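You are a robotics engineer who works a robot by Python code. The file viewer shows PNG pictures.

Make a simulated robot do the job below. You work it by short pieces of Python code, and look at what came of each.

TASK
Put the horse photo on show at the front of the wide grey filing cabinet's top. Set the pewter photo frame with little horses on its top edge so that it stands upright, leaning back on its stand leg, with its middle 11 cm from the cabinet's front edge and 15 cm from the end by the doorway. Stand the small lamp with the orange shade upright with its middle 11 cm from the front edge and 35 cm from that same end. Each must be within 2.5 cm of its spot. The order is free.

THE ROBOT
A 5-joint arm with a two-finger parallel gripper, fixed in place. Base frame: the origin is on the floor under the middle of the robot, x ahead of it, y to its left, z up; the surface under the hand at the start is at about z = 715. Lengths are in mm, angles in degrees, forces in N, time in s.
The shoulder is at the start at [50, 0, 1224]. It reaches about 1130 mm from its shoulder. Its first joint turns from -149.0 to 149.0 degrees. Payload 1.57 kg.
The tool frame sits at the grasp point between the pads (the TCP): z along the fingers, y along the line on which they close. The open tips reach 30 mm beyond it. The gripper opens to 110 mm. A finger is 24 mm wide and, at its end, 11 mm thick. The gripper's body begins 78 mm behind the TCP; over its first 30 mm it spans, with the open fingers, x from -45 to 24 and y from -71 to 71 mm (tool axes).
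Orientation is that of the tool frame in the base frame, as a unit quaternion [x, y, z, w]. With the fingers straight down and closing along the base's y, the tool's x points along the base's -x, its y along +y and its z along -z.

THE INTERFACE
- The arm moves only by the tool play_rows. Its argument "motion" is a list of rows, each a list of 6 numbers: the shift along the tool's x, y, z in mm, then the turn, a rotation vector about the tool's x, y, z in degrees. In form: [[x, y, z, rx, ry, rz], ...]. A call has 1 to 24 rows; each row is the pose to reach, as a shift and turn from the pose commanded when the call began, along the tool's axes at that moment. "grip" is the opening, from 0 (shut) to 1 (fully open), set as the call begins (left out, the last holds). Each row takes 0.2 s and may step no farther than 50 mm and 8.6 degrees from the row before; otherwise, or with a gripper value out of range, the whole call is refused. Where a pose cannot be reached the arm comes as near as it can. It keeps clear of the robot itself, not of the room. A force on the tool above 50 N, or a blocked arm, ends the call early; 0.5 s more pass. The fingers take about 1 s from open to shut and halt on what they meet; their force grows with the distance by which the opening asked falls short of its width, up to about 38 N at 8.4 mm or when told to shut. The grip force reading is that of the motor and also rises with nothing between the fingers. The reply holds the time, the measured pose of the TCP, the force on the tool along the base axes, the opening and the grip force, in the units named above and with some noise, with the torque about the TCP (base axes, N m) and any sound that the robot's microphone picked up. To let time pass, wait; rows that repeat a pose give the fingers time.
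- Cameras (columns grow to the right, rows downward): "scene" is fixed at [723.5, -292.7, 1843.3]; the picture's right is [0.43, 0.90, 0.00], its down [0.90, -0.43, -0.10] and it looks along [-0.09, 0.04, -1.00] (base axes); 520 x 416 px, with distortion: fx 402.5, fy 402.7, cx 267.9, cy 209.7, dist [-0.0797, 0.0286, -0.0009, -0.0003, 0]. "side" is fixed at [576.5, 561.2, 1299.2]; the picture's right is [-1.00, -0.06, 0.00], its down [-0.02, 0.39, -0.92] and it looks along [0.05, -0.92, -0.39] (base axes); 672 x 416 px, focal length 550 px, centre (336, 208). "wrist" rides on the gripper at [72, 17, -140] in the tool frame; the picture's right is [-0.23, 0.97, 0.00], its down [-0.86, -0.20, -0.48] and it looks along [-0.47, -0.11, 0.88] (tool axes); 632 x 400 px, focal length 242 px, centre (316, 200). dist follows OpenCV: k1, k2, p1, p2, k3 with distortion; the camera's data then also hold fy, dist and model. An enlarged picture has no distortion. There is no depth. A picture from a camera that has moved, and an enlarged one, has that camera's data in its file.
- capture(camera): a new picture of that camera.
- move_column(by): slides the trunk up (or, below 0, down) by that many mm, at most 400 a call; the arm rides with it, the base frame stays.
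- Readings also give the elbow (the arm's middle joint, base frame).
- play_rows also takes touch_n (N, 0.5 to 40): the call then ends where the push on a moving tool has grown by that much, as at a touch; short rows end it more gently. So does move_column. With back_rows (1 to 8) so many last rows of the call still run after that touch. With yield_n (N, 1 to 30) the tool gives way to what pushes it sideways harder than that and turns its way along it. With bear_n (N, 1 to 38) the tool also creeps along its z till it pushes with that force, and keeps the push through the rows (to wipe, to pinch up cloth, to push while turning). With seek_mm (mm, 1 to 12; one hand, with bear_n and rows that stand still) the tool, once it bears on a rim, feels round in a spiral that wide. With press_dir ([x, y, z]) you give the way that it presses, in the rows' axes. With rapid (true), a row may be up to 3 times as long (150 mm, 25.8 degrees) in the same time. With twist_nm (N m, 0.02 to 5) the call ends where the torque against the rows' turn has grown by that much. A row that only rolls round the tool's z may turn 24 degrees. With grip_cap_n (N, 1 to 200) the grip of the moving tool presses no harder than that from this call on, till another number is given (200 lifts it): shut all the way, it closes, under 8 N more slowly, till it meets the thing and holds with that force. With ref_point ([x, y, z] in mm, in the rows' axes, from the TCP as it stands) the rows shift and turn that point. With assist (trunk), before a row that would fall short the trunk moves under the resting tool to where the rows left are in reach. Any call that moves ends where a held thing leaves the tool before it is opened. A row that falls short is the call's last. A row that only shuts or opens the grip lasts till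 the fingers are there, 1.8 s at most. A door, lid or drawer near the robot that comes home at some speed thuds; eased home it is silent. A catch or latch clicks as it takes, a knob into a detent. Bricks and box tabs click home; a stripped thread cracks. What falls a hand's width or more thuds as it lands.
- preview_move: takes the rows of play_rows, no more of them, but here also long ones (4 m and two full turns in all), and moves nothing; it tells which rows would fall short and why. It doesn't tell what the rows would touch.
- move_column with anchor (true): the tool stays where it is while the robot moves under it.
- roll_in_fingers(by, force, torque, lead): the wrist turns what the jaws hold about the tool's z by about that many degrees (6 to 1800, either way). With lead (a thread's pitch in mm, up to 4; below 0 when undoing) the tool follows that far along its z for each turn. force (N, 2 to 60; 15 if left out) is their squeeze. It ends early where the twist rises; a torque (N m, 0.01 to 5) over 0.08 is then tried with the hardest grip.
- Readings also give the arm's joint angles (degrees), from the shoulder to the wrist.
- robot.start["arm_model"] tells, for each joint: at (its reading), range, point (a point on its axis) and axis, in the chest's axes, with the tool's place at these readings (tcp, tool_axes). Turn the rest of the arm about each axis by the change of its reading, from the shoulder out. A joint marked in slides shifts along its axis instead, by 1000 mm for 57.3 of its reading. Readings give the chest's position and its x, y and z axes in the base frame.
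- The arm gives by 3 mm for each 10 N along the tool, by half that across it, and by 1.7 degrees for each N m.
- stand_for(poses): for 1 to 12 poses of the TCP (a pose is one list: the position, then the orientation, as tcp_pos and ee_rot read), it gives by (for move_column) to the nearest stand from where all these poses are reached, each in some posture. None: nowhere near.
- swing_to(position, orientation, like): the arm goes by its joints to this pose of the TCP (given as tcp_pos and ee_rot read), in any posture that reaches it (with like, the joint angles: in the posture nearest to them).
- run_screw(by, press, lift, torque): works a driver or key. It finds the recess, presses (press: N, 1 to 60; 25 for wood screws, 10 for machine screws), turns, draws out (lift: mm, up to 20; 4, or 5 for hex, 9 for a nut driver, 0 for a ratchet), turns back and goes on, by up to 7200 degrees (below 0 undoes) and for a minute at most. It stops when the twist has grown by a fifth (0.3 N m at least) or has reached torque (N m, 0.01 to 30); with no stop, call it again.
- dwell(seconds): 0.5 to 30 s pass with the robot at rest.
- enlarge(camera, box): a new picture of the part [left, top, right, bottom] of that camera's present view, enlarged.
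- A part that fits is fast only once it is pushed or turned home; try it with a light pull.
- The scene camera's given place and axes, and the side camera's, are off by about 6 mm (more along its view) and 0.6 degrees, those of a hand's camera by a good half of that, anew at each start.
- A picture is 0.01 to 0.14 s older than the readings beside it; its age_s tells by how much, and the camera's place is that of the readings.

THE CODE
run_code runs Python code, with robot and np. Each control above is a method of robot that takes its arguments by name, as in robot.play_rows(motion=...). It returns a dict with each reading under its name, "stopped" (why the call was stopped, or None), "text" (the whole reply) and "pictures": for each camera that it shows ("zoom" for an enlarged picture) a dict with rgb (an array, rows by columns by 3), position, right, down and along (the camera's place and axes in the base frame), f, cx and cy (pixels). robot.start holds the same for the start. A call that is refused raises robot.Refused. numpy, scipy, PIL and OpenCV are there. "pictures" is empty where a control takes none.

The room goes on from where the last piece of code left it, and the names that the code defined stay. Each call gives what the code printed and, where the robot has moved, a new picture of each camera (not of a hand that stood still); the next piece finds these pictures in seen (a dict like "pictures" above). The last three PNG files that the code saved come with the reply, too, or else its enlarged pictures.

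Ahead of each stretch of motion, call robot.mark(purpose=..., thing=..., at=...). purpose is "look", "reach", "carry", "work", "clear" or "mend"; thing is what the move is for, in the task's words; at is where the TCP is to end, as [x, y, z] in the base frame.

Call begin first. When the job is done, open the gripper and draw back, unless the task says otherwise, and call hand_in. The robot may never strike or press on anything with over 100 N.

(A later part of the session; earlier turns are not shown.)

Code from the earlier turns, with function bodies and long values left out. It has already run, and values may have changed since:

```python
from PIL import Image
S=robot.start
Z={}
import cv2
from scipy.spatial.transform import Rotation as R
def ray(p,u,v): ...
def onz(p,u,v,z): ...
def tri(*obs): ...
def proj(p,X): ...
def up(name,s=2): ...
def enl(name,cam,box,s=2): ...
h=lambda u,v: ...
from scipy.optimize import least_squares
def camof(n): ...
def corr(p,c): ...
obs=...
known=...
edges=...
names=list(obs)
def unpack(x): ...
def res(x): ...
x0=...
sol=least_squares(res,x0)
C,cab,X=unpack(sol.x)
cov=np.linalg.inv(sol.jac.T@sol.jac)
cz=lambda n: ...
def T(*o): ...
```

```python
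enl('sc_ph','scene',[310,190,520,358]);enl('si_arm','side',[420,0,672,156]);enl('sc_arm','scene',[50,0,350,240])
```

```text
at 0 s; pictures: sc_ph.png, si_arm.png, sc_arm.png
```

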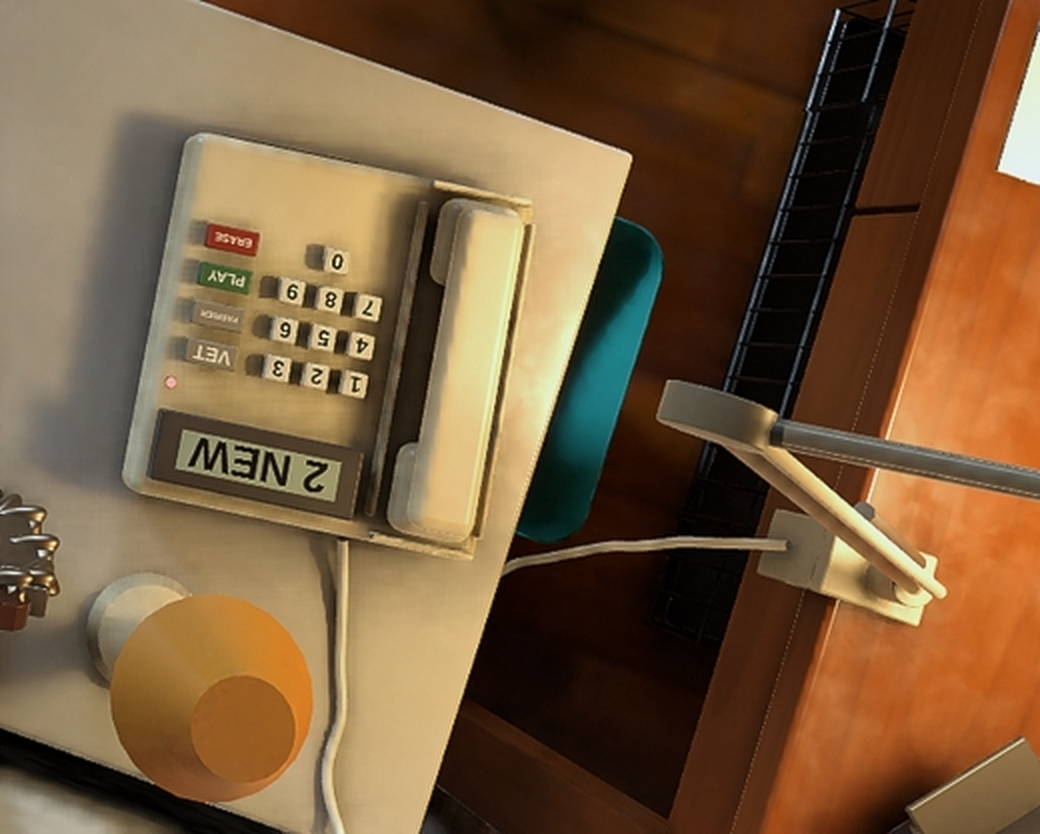

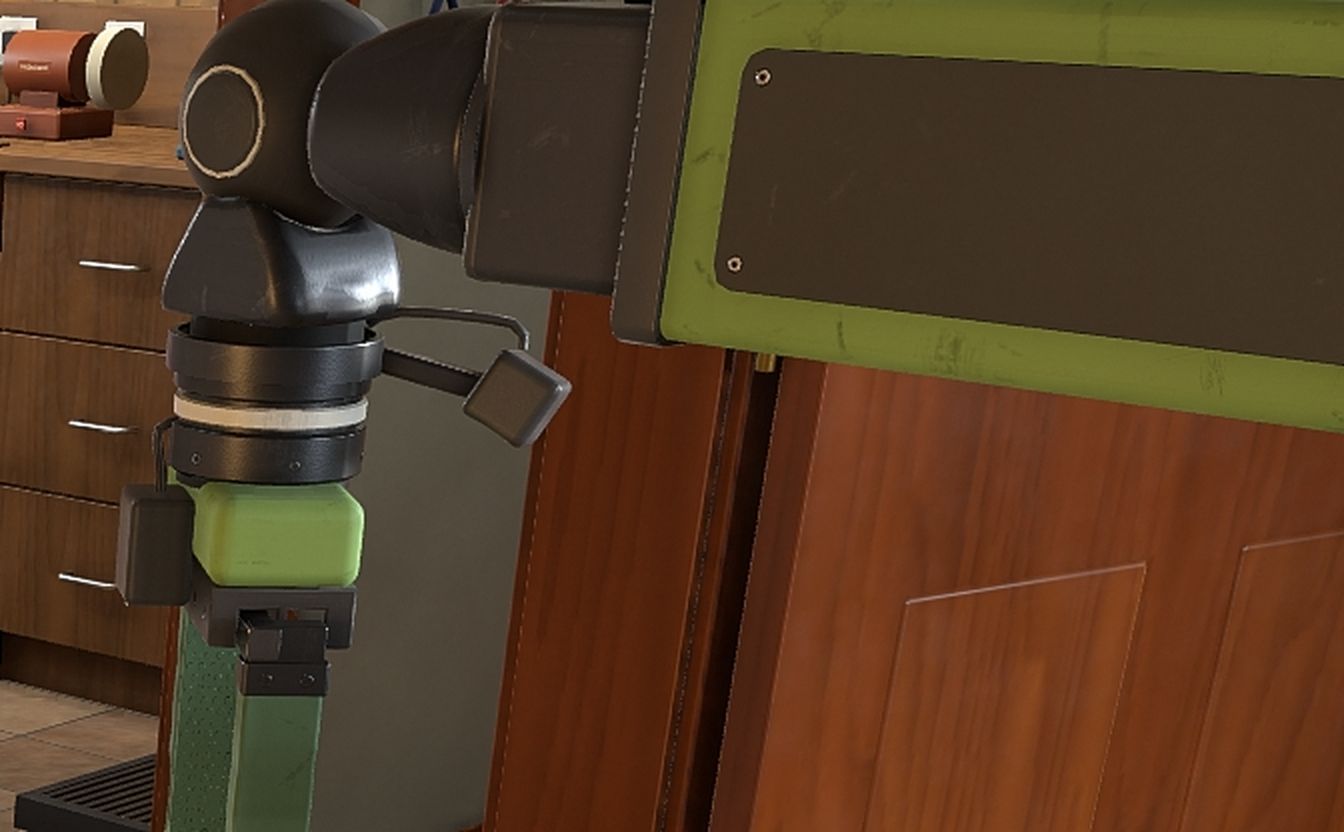

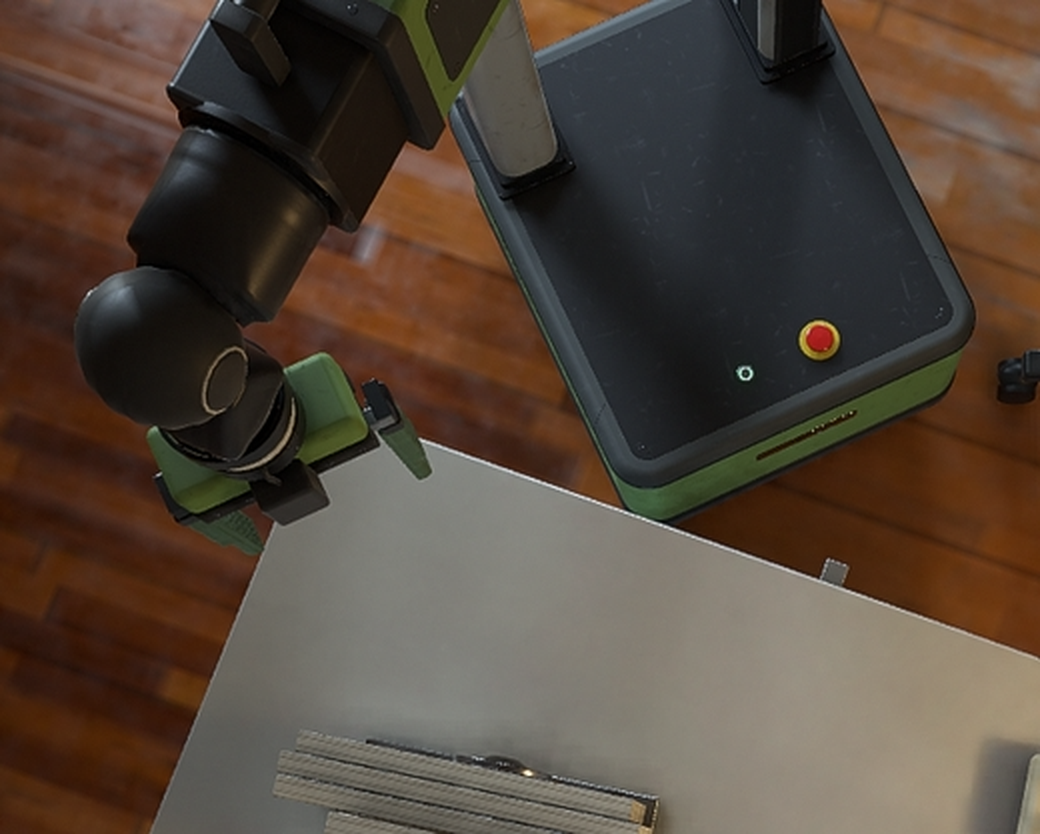

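```python
O=np.r_[cab[:2],0];th=cab[3];A=np.array([np.cos(th),np.sin(th),0]);B=np.array([np.sin(th),-np.cos(th),0]);UP=np.array([0,0,1.])
toc=lambda X:np.array([(X-O)@A,(X-O)@B,X[2]])
frc=lambda a,b,z:O+a*A+b*B+z*UP
for k,o in dict(cal_r=[('sc_w',320,345),('si_w',766,595)],cal_l=[('sc_w',953,576),('si_w',225,721)],cal_tr=[('sc_w',149,541),('si_w',721,78)],grid_tl=[('sc_w',991,793),('si_w',164,222)],notes=[('sc_w',185,405),('si_w',777,210)],
  disp_r=[('sc_ph',148,478),('si_ph',820,401)],disp_l=[('sc_ph',352,518),('si_ph',453,593)],erase=[('sc_ph',232,239),('si_ph',1050,659)],handset=[('sc_ph',440,528),('si_ph',290,632)]).items():
    X_,e=T(*o);print(k,X_,e,toc(X_))
L0=np.array([1000.3,-191.8,0])
def prof(n,uL,vL,uR,vR):
    p=cz(n);nn=L0-p['position'];nn[2]=0;nn/=np.linalg.norm(nn);q=[]
    for u,v in((uL,vL),(uR,vR)):
        o,d=ray(p,u/2,v/2);q.append(o+d*((L0-o)@nn)/(d@nn))
    return ((q[0]+q[1])/2).round(1),round(np.linalg.norm(q[0]-q[1]),1)
for a in [(360,114,526,92),(309,322,646,265),(444,378,549,362),(485,486,550,475),(480,592,594,570),(517,688,593,672),(463,722,657,684),(455,760,673,715)]: print(prof('si_lamp',*a))
print(toc(L0))
for k,q in dict(tlb=[935.9,-248.4,855.8],trb=[822.2,-410.1,855.6],rk_r=X[4],rk_l=X[5],env_l=X[6],env_r=X[7],pho_r=X[8],pho_l=X[9]).items(): print(k,toc(np.array(q)))
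# frame model overlay
def fr_axes(yaw,lean):
    y=np.radians(yaw);l=np.radians(lean)
    e=np.array([np.cos(y),np.sin(y),0]);bk=np.array([np.sin(y),-np.cos(y),0])
    return e,np.cos(l)*UP+np.sin(l)*bk,np.cos(l)*bk-np.sin(l)*UP,bk
fo=[(k,o) for k in ['ptl','ptr','pbl','pbr'] for o in obs[k]]+[('tlb',('sc_fr',923,546)),('tlb',('si_fr',244,368)),('tlf',('sc_fr',934,485)),('tlf',('si_fr',272,377)),('trb',('sc_fr',104,405)),('trb',('si_fr',757,148)),('trf',('sc_fr',108,350)),('trf',('si_fr',781,154)),('blf',('si_fr',412,808)),('blb',('si_fr',385,794))]
def fpts(x):
    cx,cy,cz_,yaw,lean,pw,ph,W,H,t,rec=x;e,u,n,bk=fr_axes(yaw,lean);c=np.array([cx,cy,cz_])
    f=lambda a,b,d:c+a*e+b*u+d*n
    return dict(ptl=f(pw,ph,-t+rec),ptr=f(-pw,ph,-t+rec),pbl=f(pw,-ph,-t+rec),pbr=f(-pw,-ph,-t+rec),tlb=f(W,H,t),tlf=f(W,H,-t),trb=f(-W,H,t),trf=f(-W,H,-t),blf=f(W,-H,-t),blb=f(W,-H,t),brf=f(-W,-H,-t),brb=f(-W,-H,t))
def fres(x):
    Pn=fpts(x);r=[]
    for k,(n,u,v) in fo:
        o,d=ray(cz(n),u/2,v/2);w=Pn[k]-o;r+=list((w-d*(d@w))*(0.01 if k[0]=='b' else 1))
    return r
fs=least_squares(fres,[862,-318,793,55,12,76,44,99,65,7,0]);print(fs.x,fs.cost)
FP=fpts(fs.x);print(FP)
for n in ['si_fr','sc_fr']:
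    im=cv2.resize(Z[n]['rgb'],None,fx=2,fy=2,interpolation=cv2.INTER_CUBIC)
    for k,q in FP.items(): cv2.circle(im,tuple(int(v) for v in proj(cz(n),q)*2),4,(255,0,0),-1)
    Image.fromarray(im).save('ov_'+n+'.png')
```

```text
cal_r [ 805.1 -506.8  967.7] [0.3, 0.3] [376.35 446.35 967.7 ]
cal_l [1003.3 -307.5  968.6] [0.1, 0.1] [657.42 446.03 968.6 ]
cal_tr [ 812.7 -513.3 1219.4] [0.5, 0.5] [ 377.11  456.32 1219.4 ]
grid_tl [1001.1 -321.7 1177.7] [0.3, 0.3] [ 645.81  454.5  1177.7 ]
notes [ 787.4 -506.6 1159.9] [0.3, 0.3] [ 364.    433.67 1159.9 ]
disp_r [ 912.9 -157.9  763.3] [0.4, 0.4] [699.57 276.4  763.3 ]
disp_l [980.2 -65.6 765.2] [0.0, 0.0] [812.45 258.91 765.2 ]
erase [814.  -55.6 759. ] [0.1, 0.1] [702.2  134.13 759.  ]
handset [1001.6  -28.2  782.7] [0.1, 0.1] [854.04 247.66 782.7 ]
(array([1000.2, -191.9,  948.9]), np.float64(47.2))
(array([1000. , -192. ,  882.5]), np.float64(99.5))
(array([ 999.9, -192. ,  854.3]), np.float64(31.4))
(array([1000.1, -191.9,  812.8]), np.float64(19.8))
(array([1000. , -192. ,  773.7]), np.float64(35.5))
(array([1000.4, -191.8,  733.9]), np.float64(24.1))
(array([ 999.9, -192. ,  724.4]), np.float64(61.8))
(array([1000.5, -191.7,  710.3]), np.float64(69.9))
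[737.25 362.23   0.  ]
tlb [651.7  356.57 855.8 ]
trb [456.91 390.19 855.6 ]
rk_r [386.63 219.97 718.01]
rk_l [140.87 254.31 719.53]
env_l [127.79 264.49 837.6 ]
env_r [378.86 229.93 838.35]
pho_r [385.4  280.6  898.54]
pho_l [188.56 308.69 897.47]
[ 862.77 -317.73  792.2    55.08   11.51   75.9    43.26   98.95   65.67
    7.01   -0.19] 4.995138431993267
{'ptl': array([ 907.51, -256.4 ,  836.03]), 'ptr': array([ 820.62, -380.87,  836.03]), 'pbl': array([ 893.35, -246.51,  751.25]), 'pbr': array([ 806.46, -370.99,  751.25]), 'tlb': array([ 935.79, -248.02,  855.16]), 'tlf': array([ 924.53, -240.16,  857.96]), 'trb': array([ 822.51, -410.3 ,  855.16]), 'trf': array([ 811.25, -402.44,  857.96]), 'blf': array([ 903.03, -225.16,  729.25]), 'blb': array([ 914.29, -233.02,  726.45]), 'brf': array([ 789.75, -387.43,  729.25]), 'brb': array([ 801.02, -395.3 ,  726.45])}
at 0 s; pictures: ov_si_fr.png, ov_sc_fr.png
```

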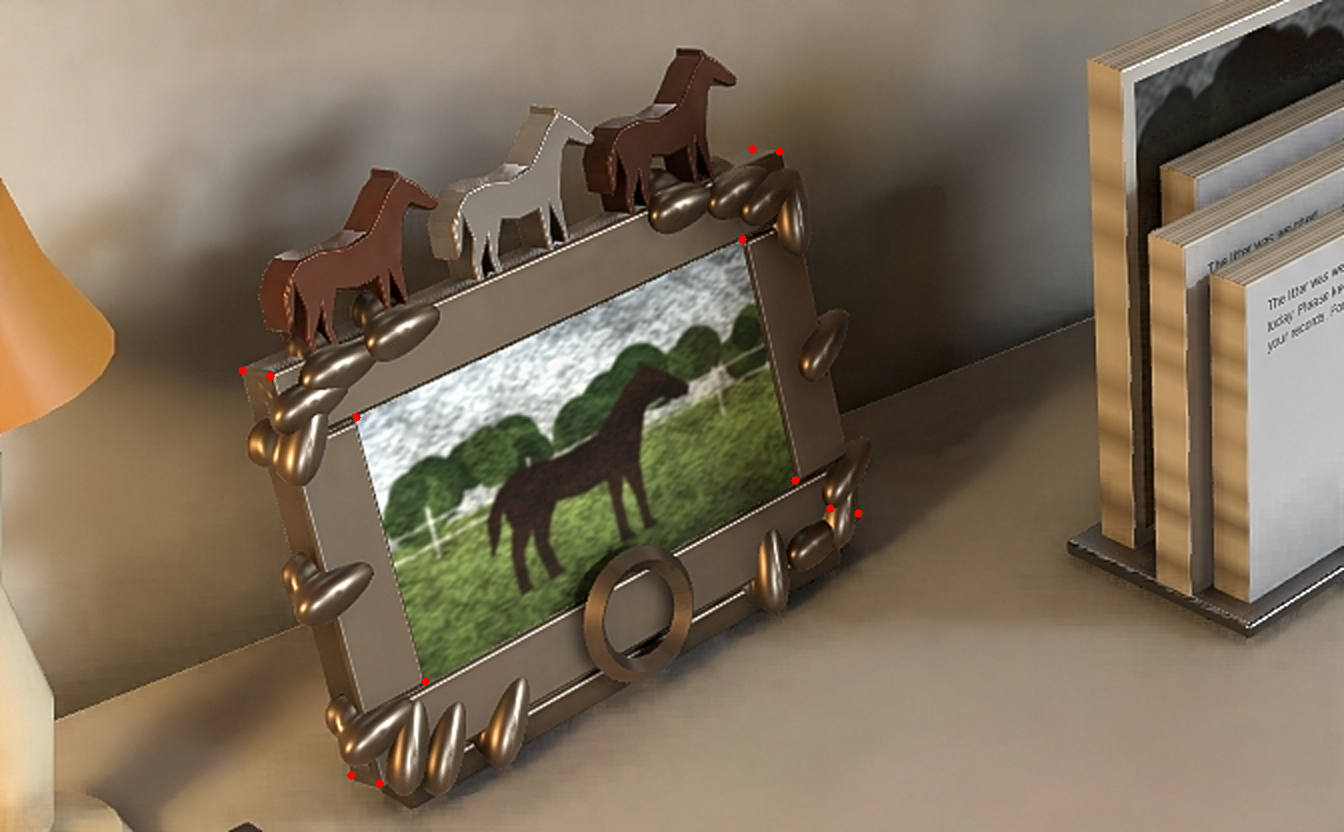

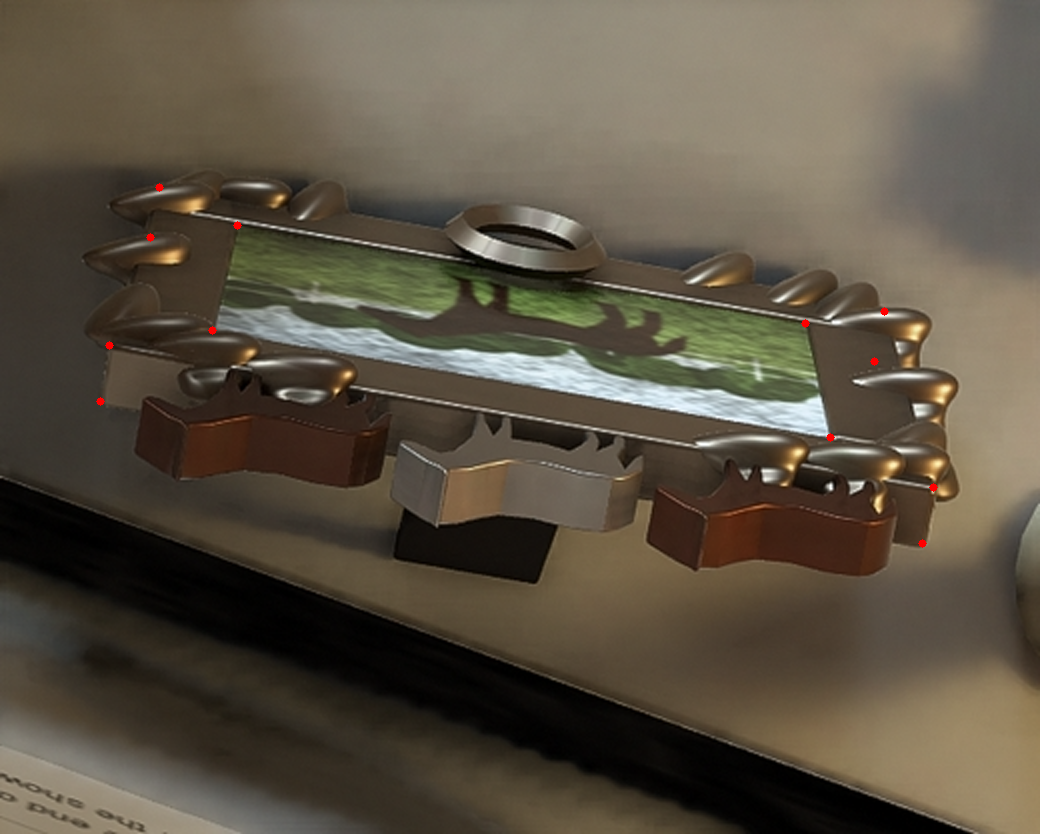

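```python
from scipy.spatial.transform import Slerp
LT=238.0;SH=np.array([50.2,-0.4,0])
cmd={'p':np.array([396.0,-440.2,984.9]),'R':R.from_quat([0,1,0,0]).as_matrix()}
wrist=lambda p,Rm:p-LT*Rm[:,2]
rad=lambda w:float(np.linalg.norm((w-SH)[:2]))
def rows_of(poses):
    return [list(map(float,np.r_[cmd['R'].T@(p-cmd['p']),np.degrees(R.from_matrix(cmd['R'].T@Rm).as_rotvec())])) for p,Rm in poses]
def level(p,Rm):
    zw=wrist(cmd['p'],cmd['R'])[2];q=np.array(p,float);q[2]=zw+LT*Rm[2,2];return q,Rm
ease=lambda n:[(1-np.cos(np.pi*i/n))/2 for i in range(1,n+1)]
def line(p1,R1,n,via=None):
    sl=Slerp([0,1],R.from_matrix([cmd['R'],R1]));p0=cmd['p'];out=[]
    for s in ease(n):
        p=p0+(p1-p0)*s if via is None else (1-s)**2*p0+2*s*(1-s)*via+s*s*p1
        out.append(level(p,sl(min(s,1)).as_matrix()))
    return out
def check(poses):
    pp=[(cmd['p'],cmd['R'])]+poses
    print('max step',max(np.linalg.norm(a[0]-b[0]) for a,b in zip(pp,pp[1:])).round(1),max(np.degrees(R.from_matrix(a[1].T@b[1]).magnitude()) for a,b in zip(pp,pp[1:])).round(1),'radius',round(min(rad(wrist(*q)) for q in poses)),round(max(rad(wrist(*q)) for q in poses)))
    print(robot.preview_move(motion=rows_of(poses))['text'])
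def show(r):
    print({k:r.get(k) for k in ['stopped','time','tcp_pos','ee_rot','force','ft_torque','grip_width','finger_force','joint angles']})
    ex=[l for l in r['text'].split('\n') if l.split(':')[0] not in S];print(ex)
    print('cmd',cmd['p'],'err',np.array(r['tcp_pos'])-cmd['p'],np.degrees((R.from_quat(r['ee_rot'])*R.from_matrix(cmd['R']).inv()).as_rotvec()))
def play(poses,**k):
    r=robot.play_rows(motion=rows_of(poses),**k)
    if r['stopped']: cmd['p']=np.array(r['tcp_pos']);cmd['R']=R.from_quat(r['ee_rot']).as_matrix()
    else: cmd['p'],cmd['R']=poses[-1][0].copy(),poses[-1][1].copy()
    show(r);return r
def col(by,**k):
    r=robot.move_column(by=float(by),**k)
    if r['stopped']: cmd['p']=np.r_[cmd['p'][:2],r['tcp_pos'][2]]
    else: cmd['p']=cmd['p']+by*UP
    show(r);return r
ZT=713.5
Fc=fs.x[:3];e0,u0,n0,bk0=fr_axes(55.08,11.7)
piv=Fc+u0*(ZT-Fc[2])/u0[2]-8*bk0
e1,u1,n1,_=fr_axes(55.08,6.0)
Rg=np.array([-e1,-n1,-u1]).T;print(np.linalg.det(Rg))
Rtip=np.array([e1,n1,u1]).T@np.array([e0,n0,u0])
G0=Fc+u0*(65.7+8);Pg=piv+Rtip@(G0-piv)
print(piv,G0,Pg,toc(Pg),rad(wrist(Pg,Rg)),toc(wrist(Pg,Rg)))
print('body',[toc(Pg+Rg@np.array(c)) for c in [(24,-62,-130),(24,-62,-78),(90,0,-160)]])
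ps=line(Pg,Rg,17);check(ps);print(ps[-1][0])
```

```text
1.0
[ 842.85 -303.82  713.5 ] [ 875.03 -326.28  864.37] [ 862.58 -317.6   867.52] [550.93 353.49 867.52] 896.3088217665124 [ 555.25  377.99 1104.22]
body [array([540.35, 431.76, 990.33]), array([539.4 , 426.41, 938.62]), array([ 465.2 ,  385.57, 1026.65])]
max step 44.5 5.1 radius 561 896
every row is in reach
[ 862.58 -317.6   986.2 ]
at 0 s; pictures: scene, wrist, side
```

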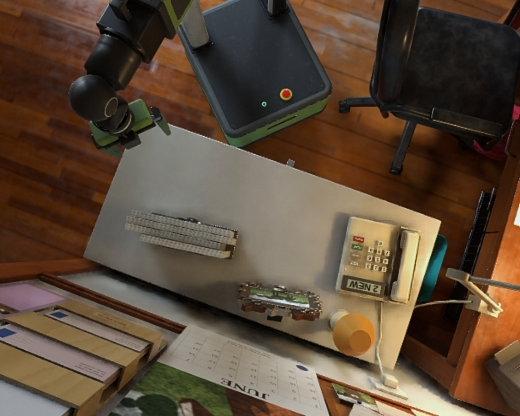

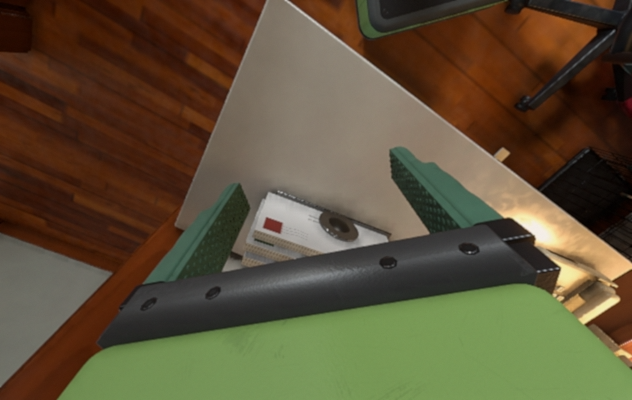

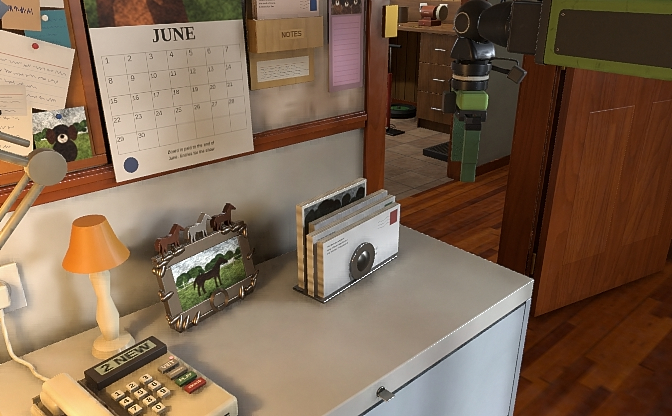

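```python
robot.mark(purpose='reach',thing='pewter photo frame',at=[float(v) for v in Pg.round(1)])
r=play(ps,grip=0.8)
enl('si_h','side',[40,0,420,340]);enl('wr_h','wrist',[160,80,480,300])
print(Z['wr_h']['position'])
```

```text
{'stopped': None, 'time': 4.0, 'tcp_pos': [861.0, -317.0, 987.7], 'ee_rot': [-0.462, 0.885, 0.044, -0.026], 'force': [-0.1, -1.4, -0.3], 'ft_torque': [-0.02, -0.07, 0.01], 'grip_width': 88.1, 'finger_force': 0.1, 'joint angles': [21.6, 0.0, 0.0, 21.5, 1.2, -95.8, -76.6]}
["joints allow a turn about the tool's z of: [240.0, -90.0]"]
cmd [ 862.58 -317.6   986.2 ] err [-1.58  0.6   1.5 ] [-0.34  0.06  0.07]
[ 819.  -374.8 1128.6]
at 4 s; pictures: scene, wrist, side, si_h.png, wr_h.png
```

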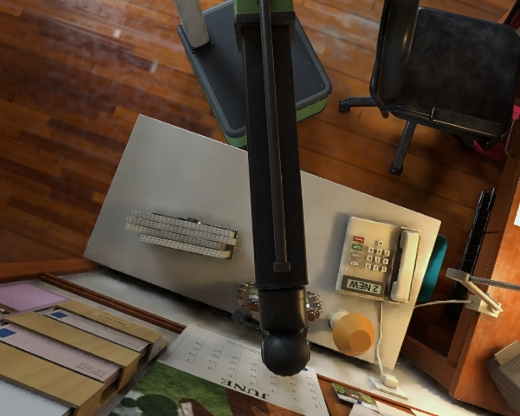

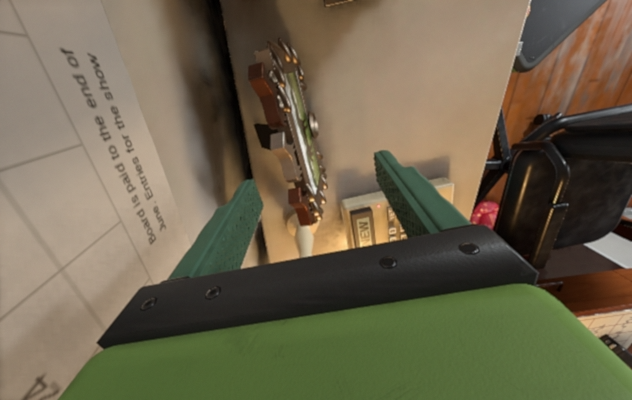

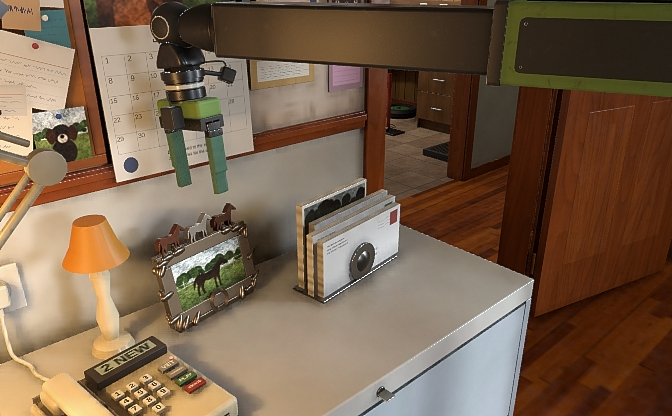

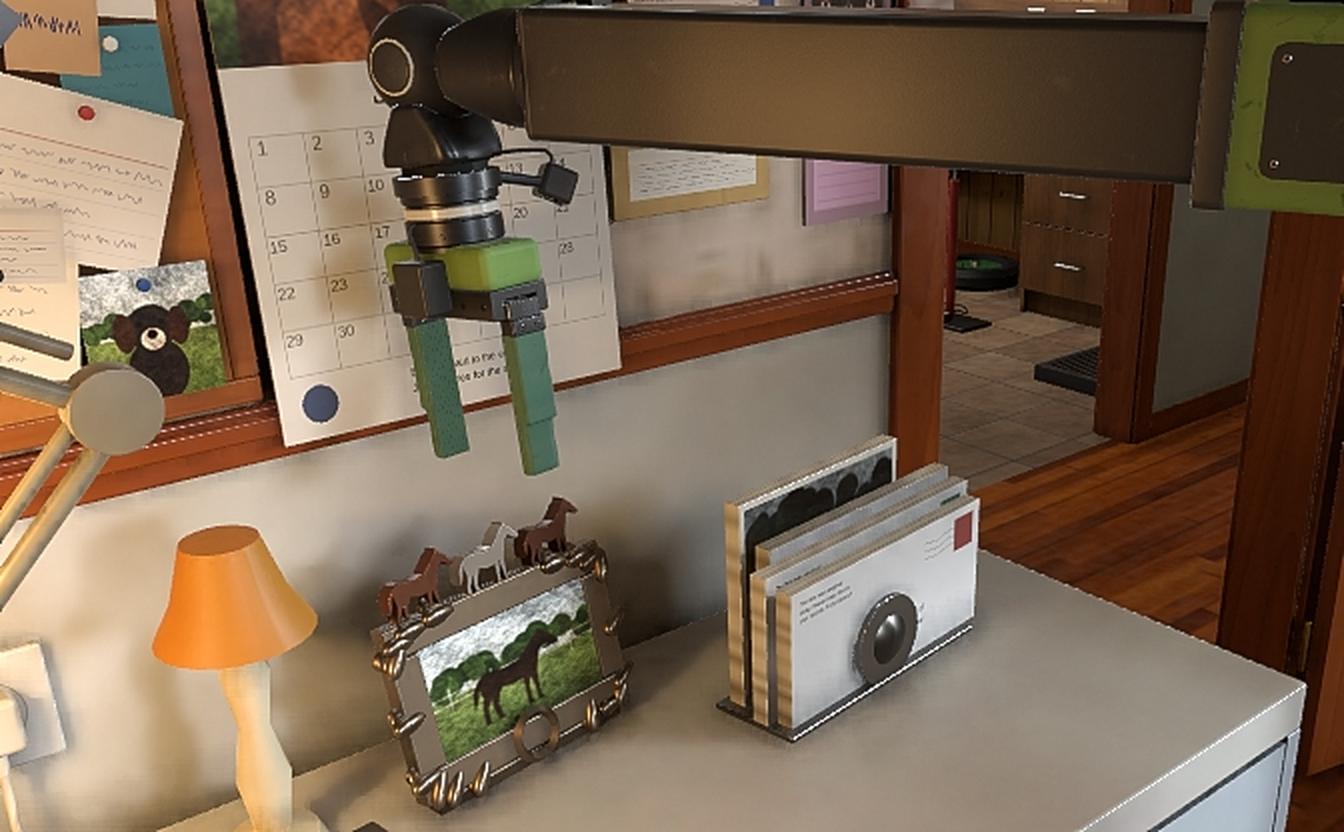

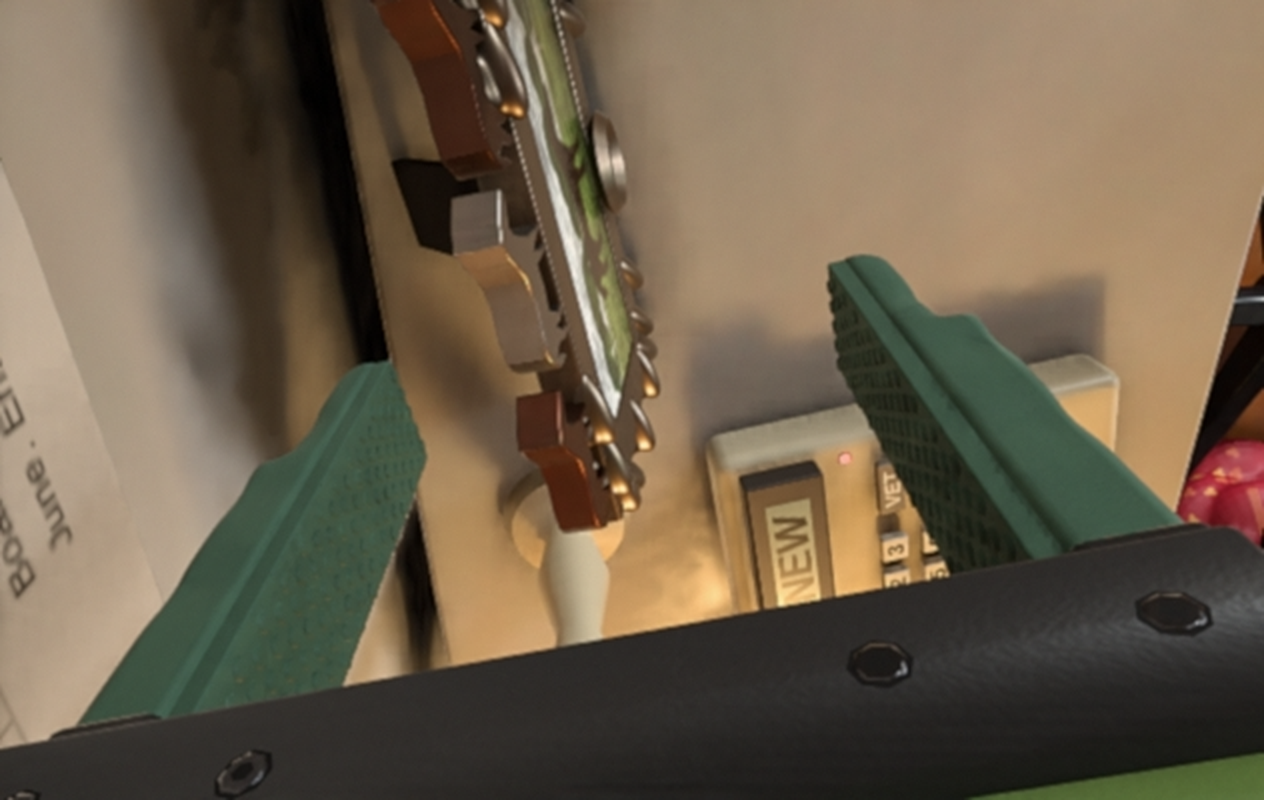

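```python
for k,q in dict(ear=[865.9,-340.3,899.5],earb=[875.9,-348,897],leg1=[907.9,-373.1,713],leg2=[930.6,-340.7,713],ptl=FP['ptl'],disp=[912.9,-157.9,763.3],lampbulge=[1000,-192,773.7]).items(): print(k,proj(cz('wr_h'),q)*2)
pm=np.array(r['tcp_pos']);Rm=R.from_quat(r['ee_rot']).as_matrix()
for c in [(12,-44,30),(-12,-44,30),(12,44,30),(-12,44,30)]:
    q=pm+Rm@np.array(c);print(c,proj(cz('si_h'),q)*2,proj(cz('wr_h'),q)*2,'behind ear by',(q-np.array([875.9,-348,897]))@bk0)
```

```text
ear [500.69 243.27]
earb [452.89 250.9 ]
leg1 [389.68 158.28]
leg2 [419.23 243.92]
ptl [612.94 430.31]
disp [742.13 485.17]
lampbulge [573.01 579.38]
(12, -44, 30) [468.82 448.44] [391.14 360.51] behind ear by 10.762972364197928
(-12, -44, 30) [441.89 457.82] [429.87 459.72] behind ear by 10.734533549671989
(12, 44, 30) [548.25 463.34] [823.33 264.32] behind ear by -76.7782416984493
(-12, 44, 30) [521.26 473.55] [837.12 374.72] behind ear by -76.80668051297533
at 4 s; pictures: none, as the robot has not moved
```

```python
robot.mark(purpose='reach',thing='pewter photo frame',at=[float(v) for v in Pg.round(1)])
r=col(Pg[2]-987.5)
if not r['stopped'] and np.linalg.norm(r['force'])<4:
    r=play([(cmd['p'],cmd['R'])],grip=0.0,grip_cap_n=25)
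enl('si_h','side',[100,130,380,345])
```

```text
{'stopped': None, 'time': 6.0, 'tcp_pos': [862.2, -316.6, 866.7], 'ee_rot': [-0.46, 0.886, 0.045, -0.024], 'force': [0.3, 0.9, -0.9], 'ft_torque': [0.0, -0.01, 0.01], 'grip_width': 88.1, 'finger_force': 0.1, 'joint angles': [21.6, 0.0, 0.0, 21.5, 1.2, -95.8, -76.6]}
[]
cmd [ 862.58 -317.6   866.23] err [-0.38  1.    0.47] [-0.14 -0.09 -0.2 ]
{'stopped': None, 'time': 8.7, 'tcp_pos': [860.0, -314.5, 868.2], 'ee_rot': [-0.461, 0.886, 0.05, -0.03], 'force': [-1.1, 1.5, 7.2], 'ft_torque': [0.25, 0.52, -0.27], 'grip_width': 16.8, 'finger_force': 15.3, 'joint angles': [21.6, 0.0, 0.0, 21.7, 1.2, -96.6, -76.5]}
['mean force: [-0.39, 0.44, 0.95]', "joints allow a turn about the tool's z of: [240.0, -90.0]"]
cmd [ 862.58 -317.6   866.23] err [-2.58  3.1   1.97] [ 0.05  0.78 -0.08]
at 9 s; pictures: scene, wrist, side, si_h.png
```

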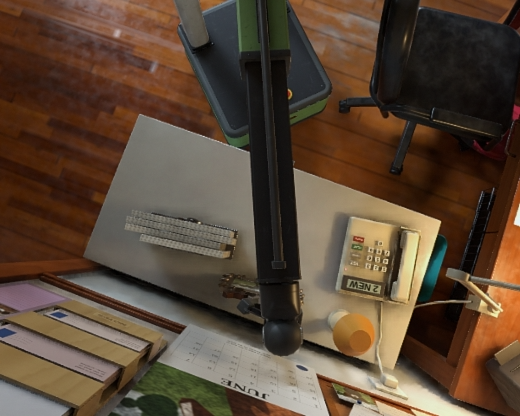

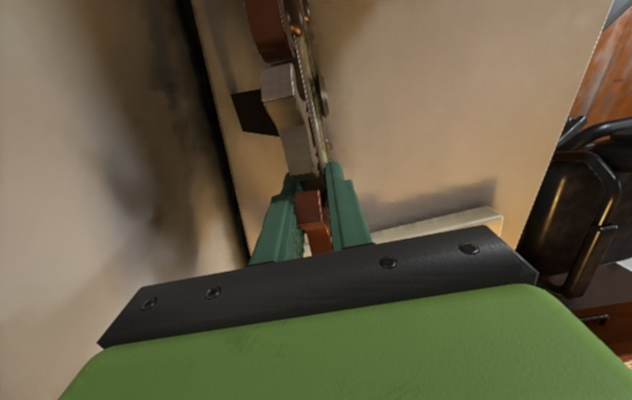

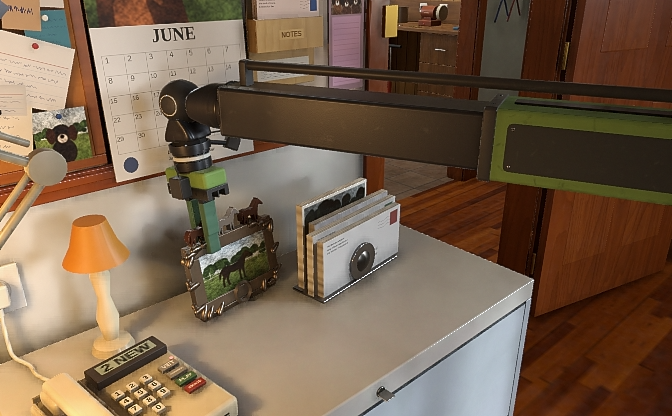

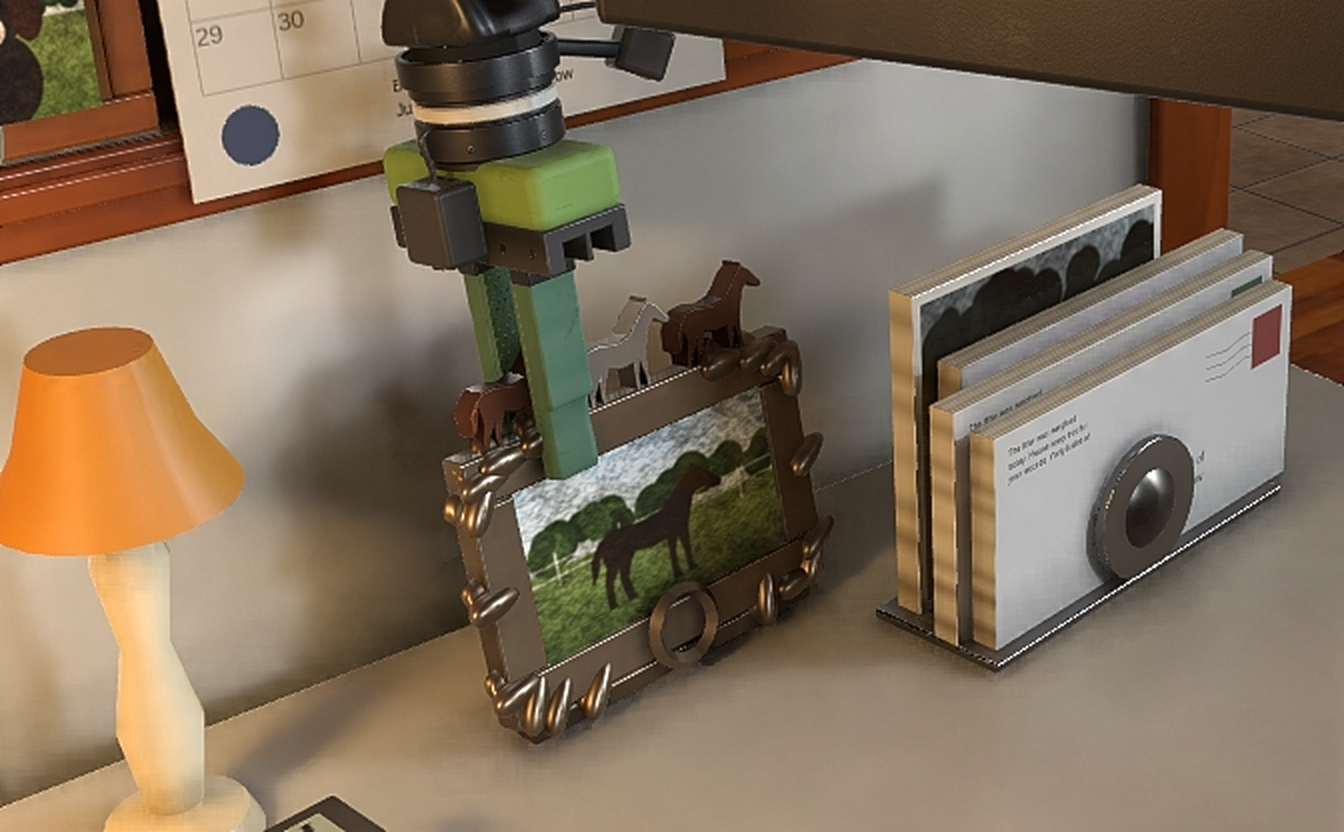

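```python
r=robot.capture(camera='wrist');print(r['text'])
enl('si_f2','side',[130,180,370,329]);enl('sc_f2','scene',[208,255,318,343]);enl('wr_f2','wrist',[140,0,500,260])
```

```text
taken
at 9 s; pictures: si_f2.png, sc_f2.png, wr_f2.png
```

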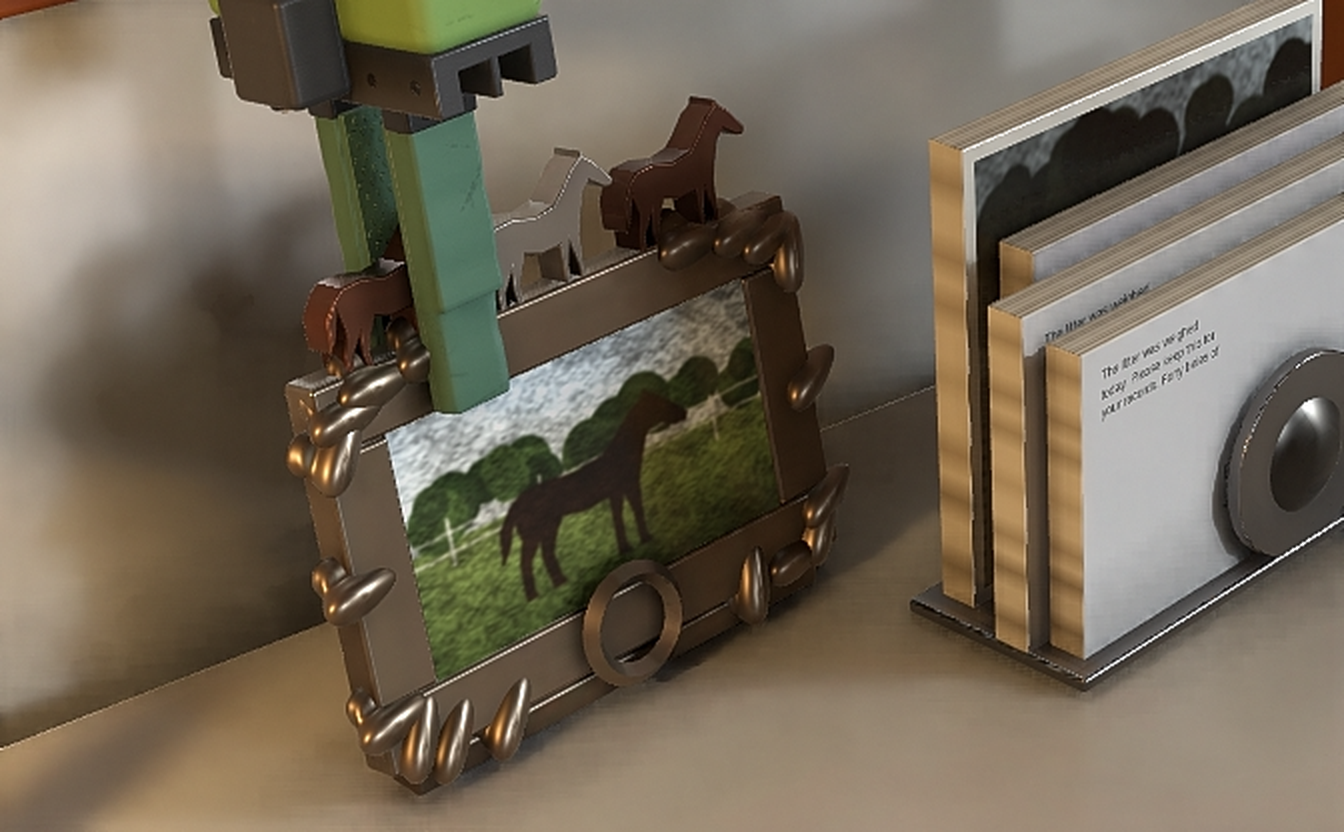

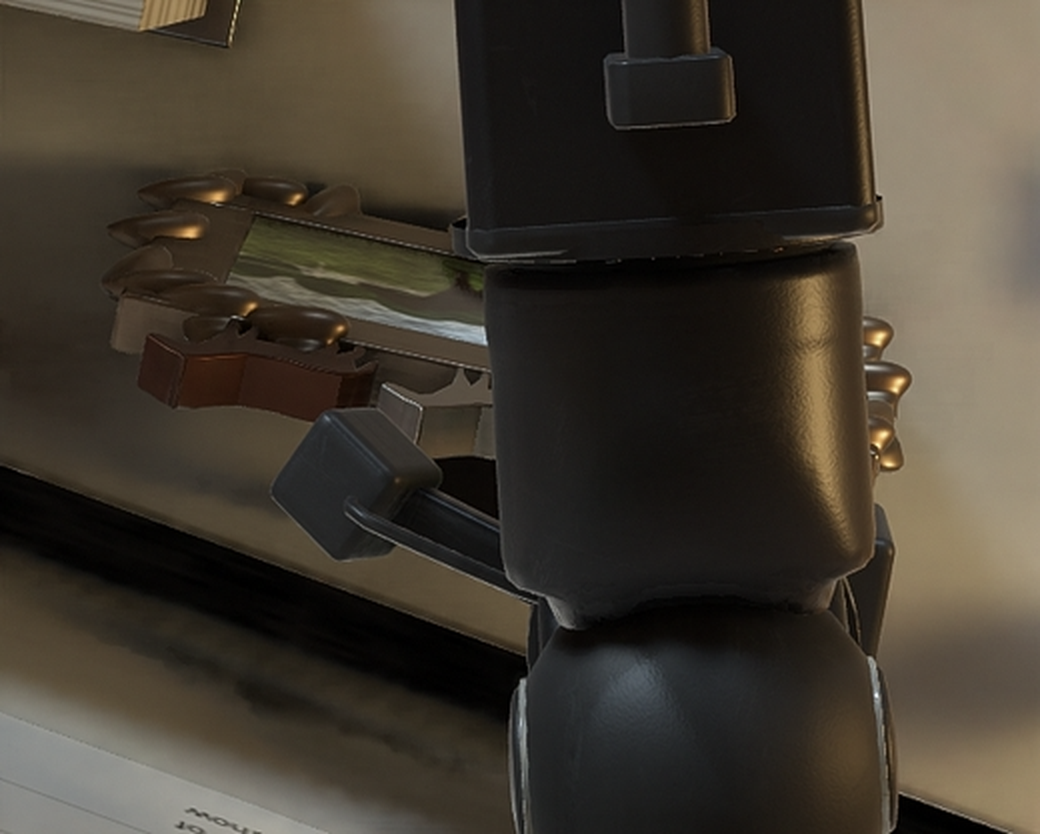

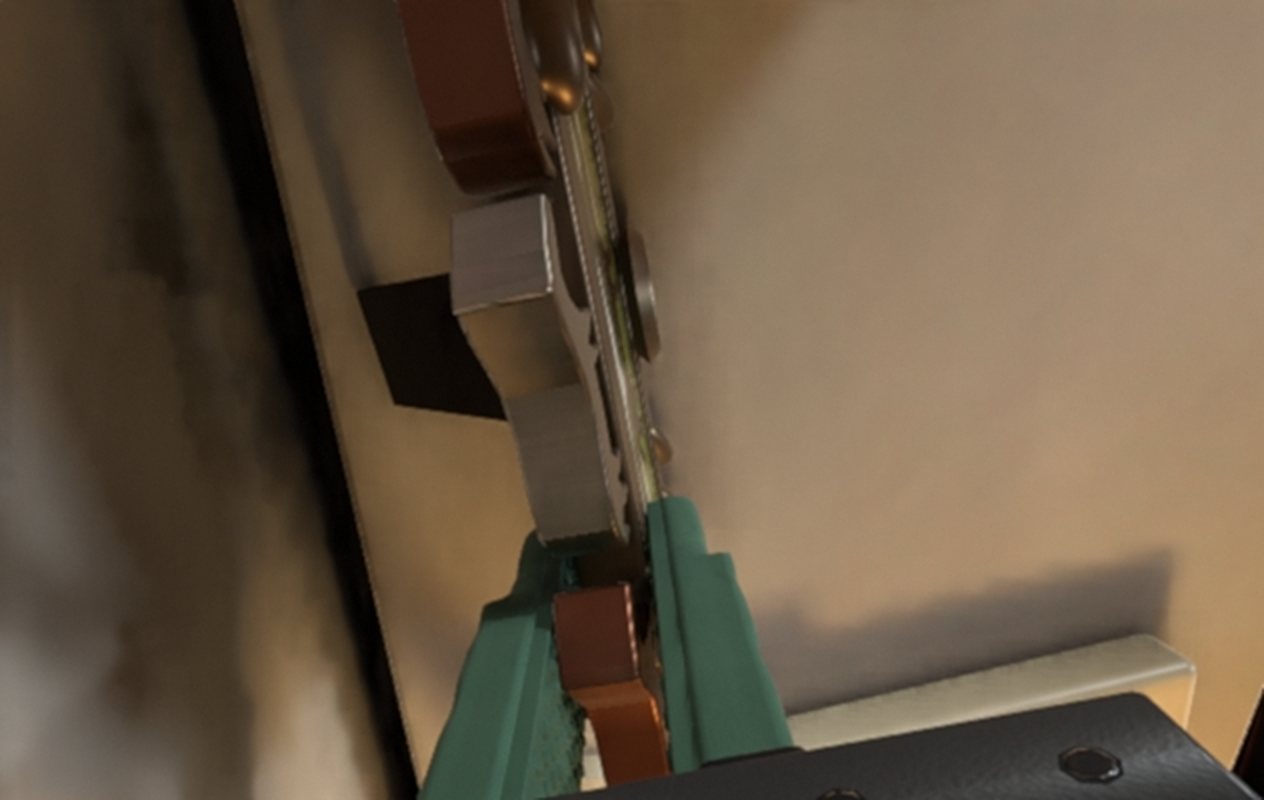

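```python
# frame-local model: axes (e along, n back, u up), origin at the plate's centre
e_,u_,n_,_=fr_axes(fs.x[3],fs.x[4]);M0=np.array([e_,-n_,u_]).T
LM={k:M0.T@(q-Fc) for k,q in FP.items()}
LM['ear']=M0.T@(T(('sc_fr',447,470),('si_fr',553,108),('wr_h',502,245))[0]-Fc)
LM['earb']=M0.T@(T(('sc_fr',437,526),('si_fr',531,105),('wr_h',453,255))[0]-Fc)
l1=T(('sc_fr',394,558),('wr_h',391,161));l2=T(('sc_fr',538,583),('wr_h',420,245));print(l1,l2)
LM['leg1']=M0.T@(np.array([907.9,-373.1,714.5])-Fc);LM['leg2']=M0.T@(np.array([930.6,-340.7,714.5])-Fc)
LM['foot']=M0.T@(onz(cz('si_fr'),412/2,808/2,ZT)-Fc)
print(LM)
def fitframe(ob,c0,M):
    def f(x):
        Mx=R.from_rotvec(x[3:]).as_matrix()@M;r=[]
        for k,n,u,v in ob:
            o,d=ray(cz(n),u/2,v/2);w=x[:3]+Mx@LM[k]-o;r+=list(w-d*(d@w))
        return r
    s=least_squares(f,np.r_[c0,0,0,0]);Mx=R.from_rotvec(s.x[3:]).as_matrix()@M
    print('centre',s.x[:3],'cab',toc(s.x[:3]),'yaw',np.degrees(np.arctan2(Mx[1,0],Mx[0,0])).round(1),'roll',np.degrees(np.arcsin(Mx[2,0])).round(1),'lean',np.degrees(np.arcsin(Mx[2,1])).round(1),'maxres',np.abs(s.fun).max().round(1))
    return s.x[:3],Mx
c2,M2=fitframe([('ptl','si_f2',386,434),('ptr','si_f2',743,279),('pbl','si_f2',438,682),('pbr','si_f2',780,501),('tlb','si_f2',287,385),('tlf','si_f2',313,394),('trb','si_f2',755,192),('trf','si_f2',780,197),('foot','si_f2',419,795),('ear','si_f2',578,152),
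 ('pbr','sc_f2',256,215),('ptr','sc_f2',226,282),('trb','sc_f2',111,347),('trf','sc_f2',121,294),('ear','wr_f2',553,293),('earb','wr_f2',453,314),('leg1','wr_f2',358,291),('leg2','wr_f2',394,404)],Fc,M0)
print('TCP in frame',M2.T@(np.array([860,-314.5,868.2])-c2),'leg z',(c2+M2@LM['leg1'])[2],(c2+M2@LM['leg2'])[2],'foot',(c2+M2@LM['foot']))
```

```text
(array([ 905.7, -372.1,  725.8]), [0.1, 0.1]) (array([ 929.9, -340.5,  716.6]), [0.0, 0.0])
{'ptl': array([75.9 ,  7.2 , 43.26]), 'ptr': array([-75.9 ,   7.2 ,  43.26]), 'pbl': array([ 75.9 ,   7.2 , -43.26]), 'pbr': array([-75.9 ,   7.2 , -43.26]), 'tlb': array([98.95, -7.01, 65.67]), 'tlf': array([98.95,  7.01, 65.67]), 'trb': array([-98.95,  -7.01,  65.67]), 'trf': array([-98.95,   7.01,  65.67]), 'blf': array([ 98.95,   7.01, -65.67]), 'blb': array([ 98.95,  -7.01, -65.67]), 'brf': array([-98.95,   7.01, -65.67]), 'brb': array([-98.95,  -7.01, -65.67]), 'ear': array([-16.55,   6.39, 108.4 ]), 'earb': array([-16.95,  -6.55, 108.59]), 'leg1': array([-19.57, -82.82, -62.43]), 'leg2': array([ 19.99, -82.89, -62.42]), 'foot': array([ 87.82,   2.2 , -80.77])}
centre [ 822.24 -347.22  793.72] cab [501.47 345.83 793.72] yaw 53.2 roll 0.1 lean 8.7 maxres 1.7
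TCP in frame [48.94  0.69 75.16] leg z 719.4949374330107 719.5617417807409 foot [ 863.44 -268.21  714.35]
at 9 s; pictures: none, as the robot has not moved
```

```python
def graspplan(c,M,lean):
    yaw=np.degrees(np.arctan2(M[1,0],M[0,0]))
    pv=c+M@np.array([0,2.2,-80.8])
    e,u,n,bk=fr_axes(yaw,lean);M1=np.array([e,-n,u]).T
    return pv+M1@np.array([0,-2.2,80.8+73.7]),np.array([-e,-n,-u]).T
Pg2,Rg2=graspplan(c2,M2,8.5)
print(Pg2,rad(wrist(Pg2,Rg2)),[toc(Pg2+Rg2@np.array(c)) for c in [(24,-55,-130),(24,-55,-78),(90,0,-160)]])
ps=[(cmd['p'],cmd['R'])]*4+line(Pg2,Rg2,6);print(ps[-1][0])
pv=robot.preview_move(motion=rows_of(ps))['text'];print(pv)
if 'every row' in pv:
    robot.mark(purpose='mend',thing='pewter photo frame',at=[float(v) for v in ps[-1][0].round(1)])
    r=play(ps,grip=0.55)
    enl('si_f3','side',[130,180,370,329]);enl('sc_f3','scene',[208,255,318,343]);enl('wr_f3','wrist',[140,0,500,260])
```

```text
[ 830.85 -353.51  866.65] 891.1798705523784 [array([489.71, 432.63, 987.09]), array([488.63, 425.02, 935.66]), array([ 417.33,  392.47, 1024.89])]
[ 830.85 -353.51  867.54]
every row is in reach
{'stopped': None, 'time': 11.9, 'tcp_pos': [830.4, -351.7, 868.1], 'ee_rot': [-0.448, 0.891, 0.066, -0.031], 'force': [0.1, -0.5, 0.2], 'ft_torque': [0.0, 0.0, 0.01], 'grip_width': 60.3, 'finger_force': 0.3, 'joint angles': [24.8, 0.0, 0.0, 21.2, 1.8, -98.2, -78.0]}
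["joints allow a turn about the tool's z of: [250.0, -90.0]"]
cmd [ 830.85 -353.51  867.54] err [-0.45  1.81  0.56] [ 0.1  -0.25  0.18]
at 12 s; pictures: scene, wrist, side, si_f3.png, sc_f3.png, wr_f3.png
```

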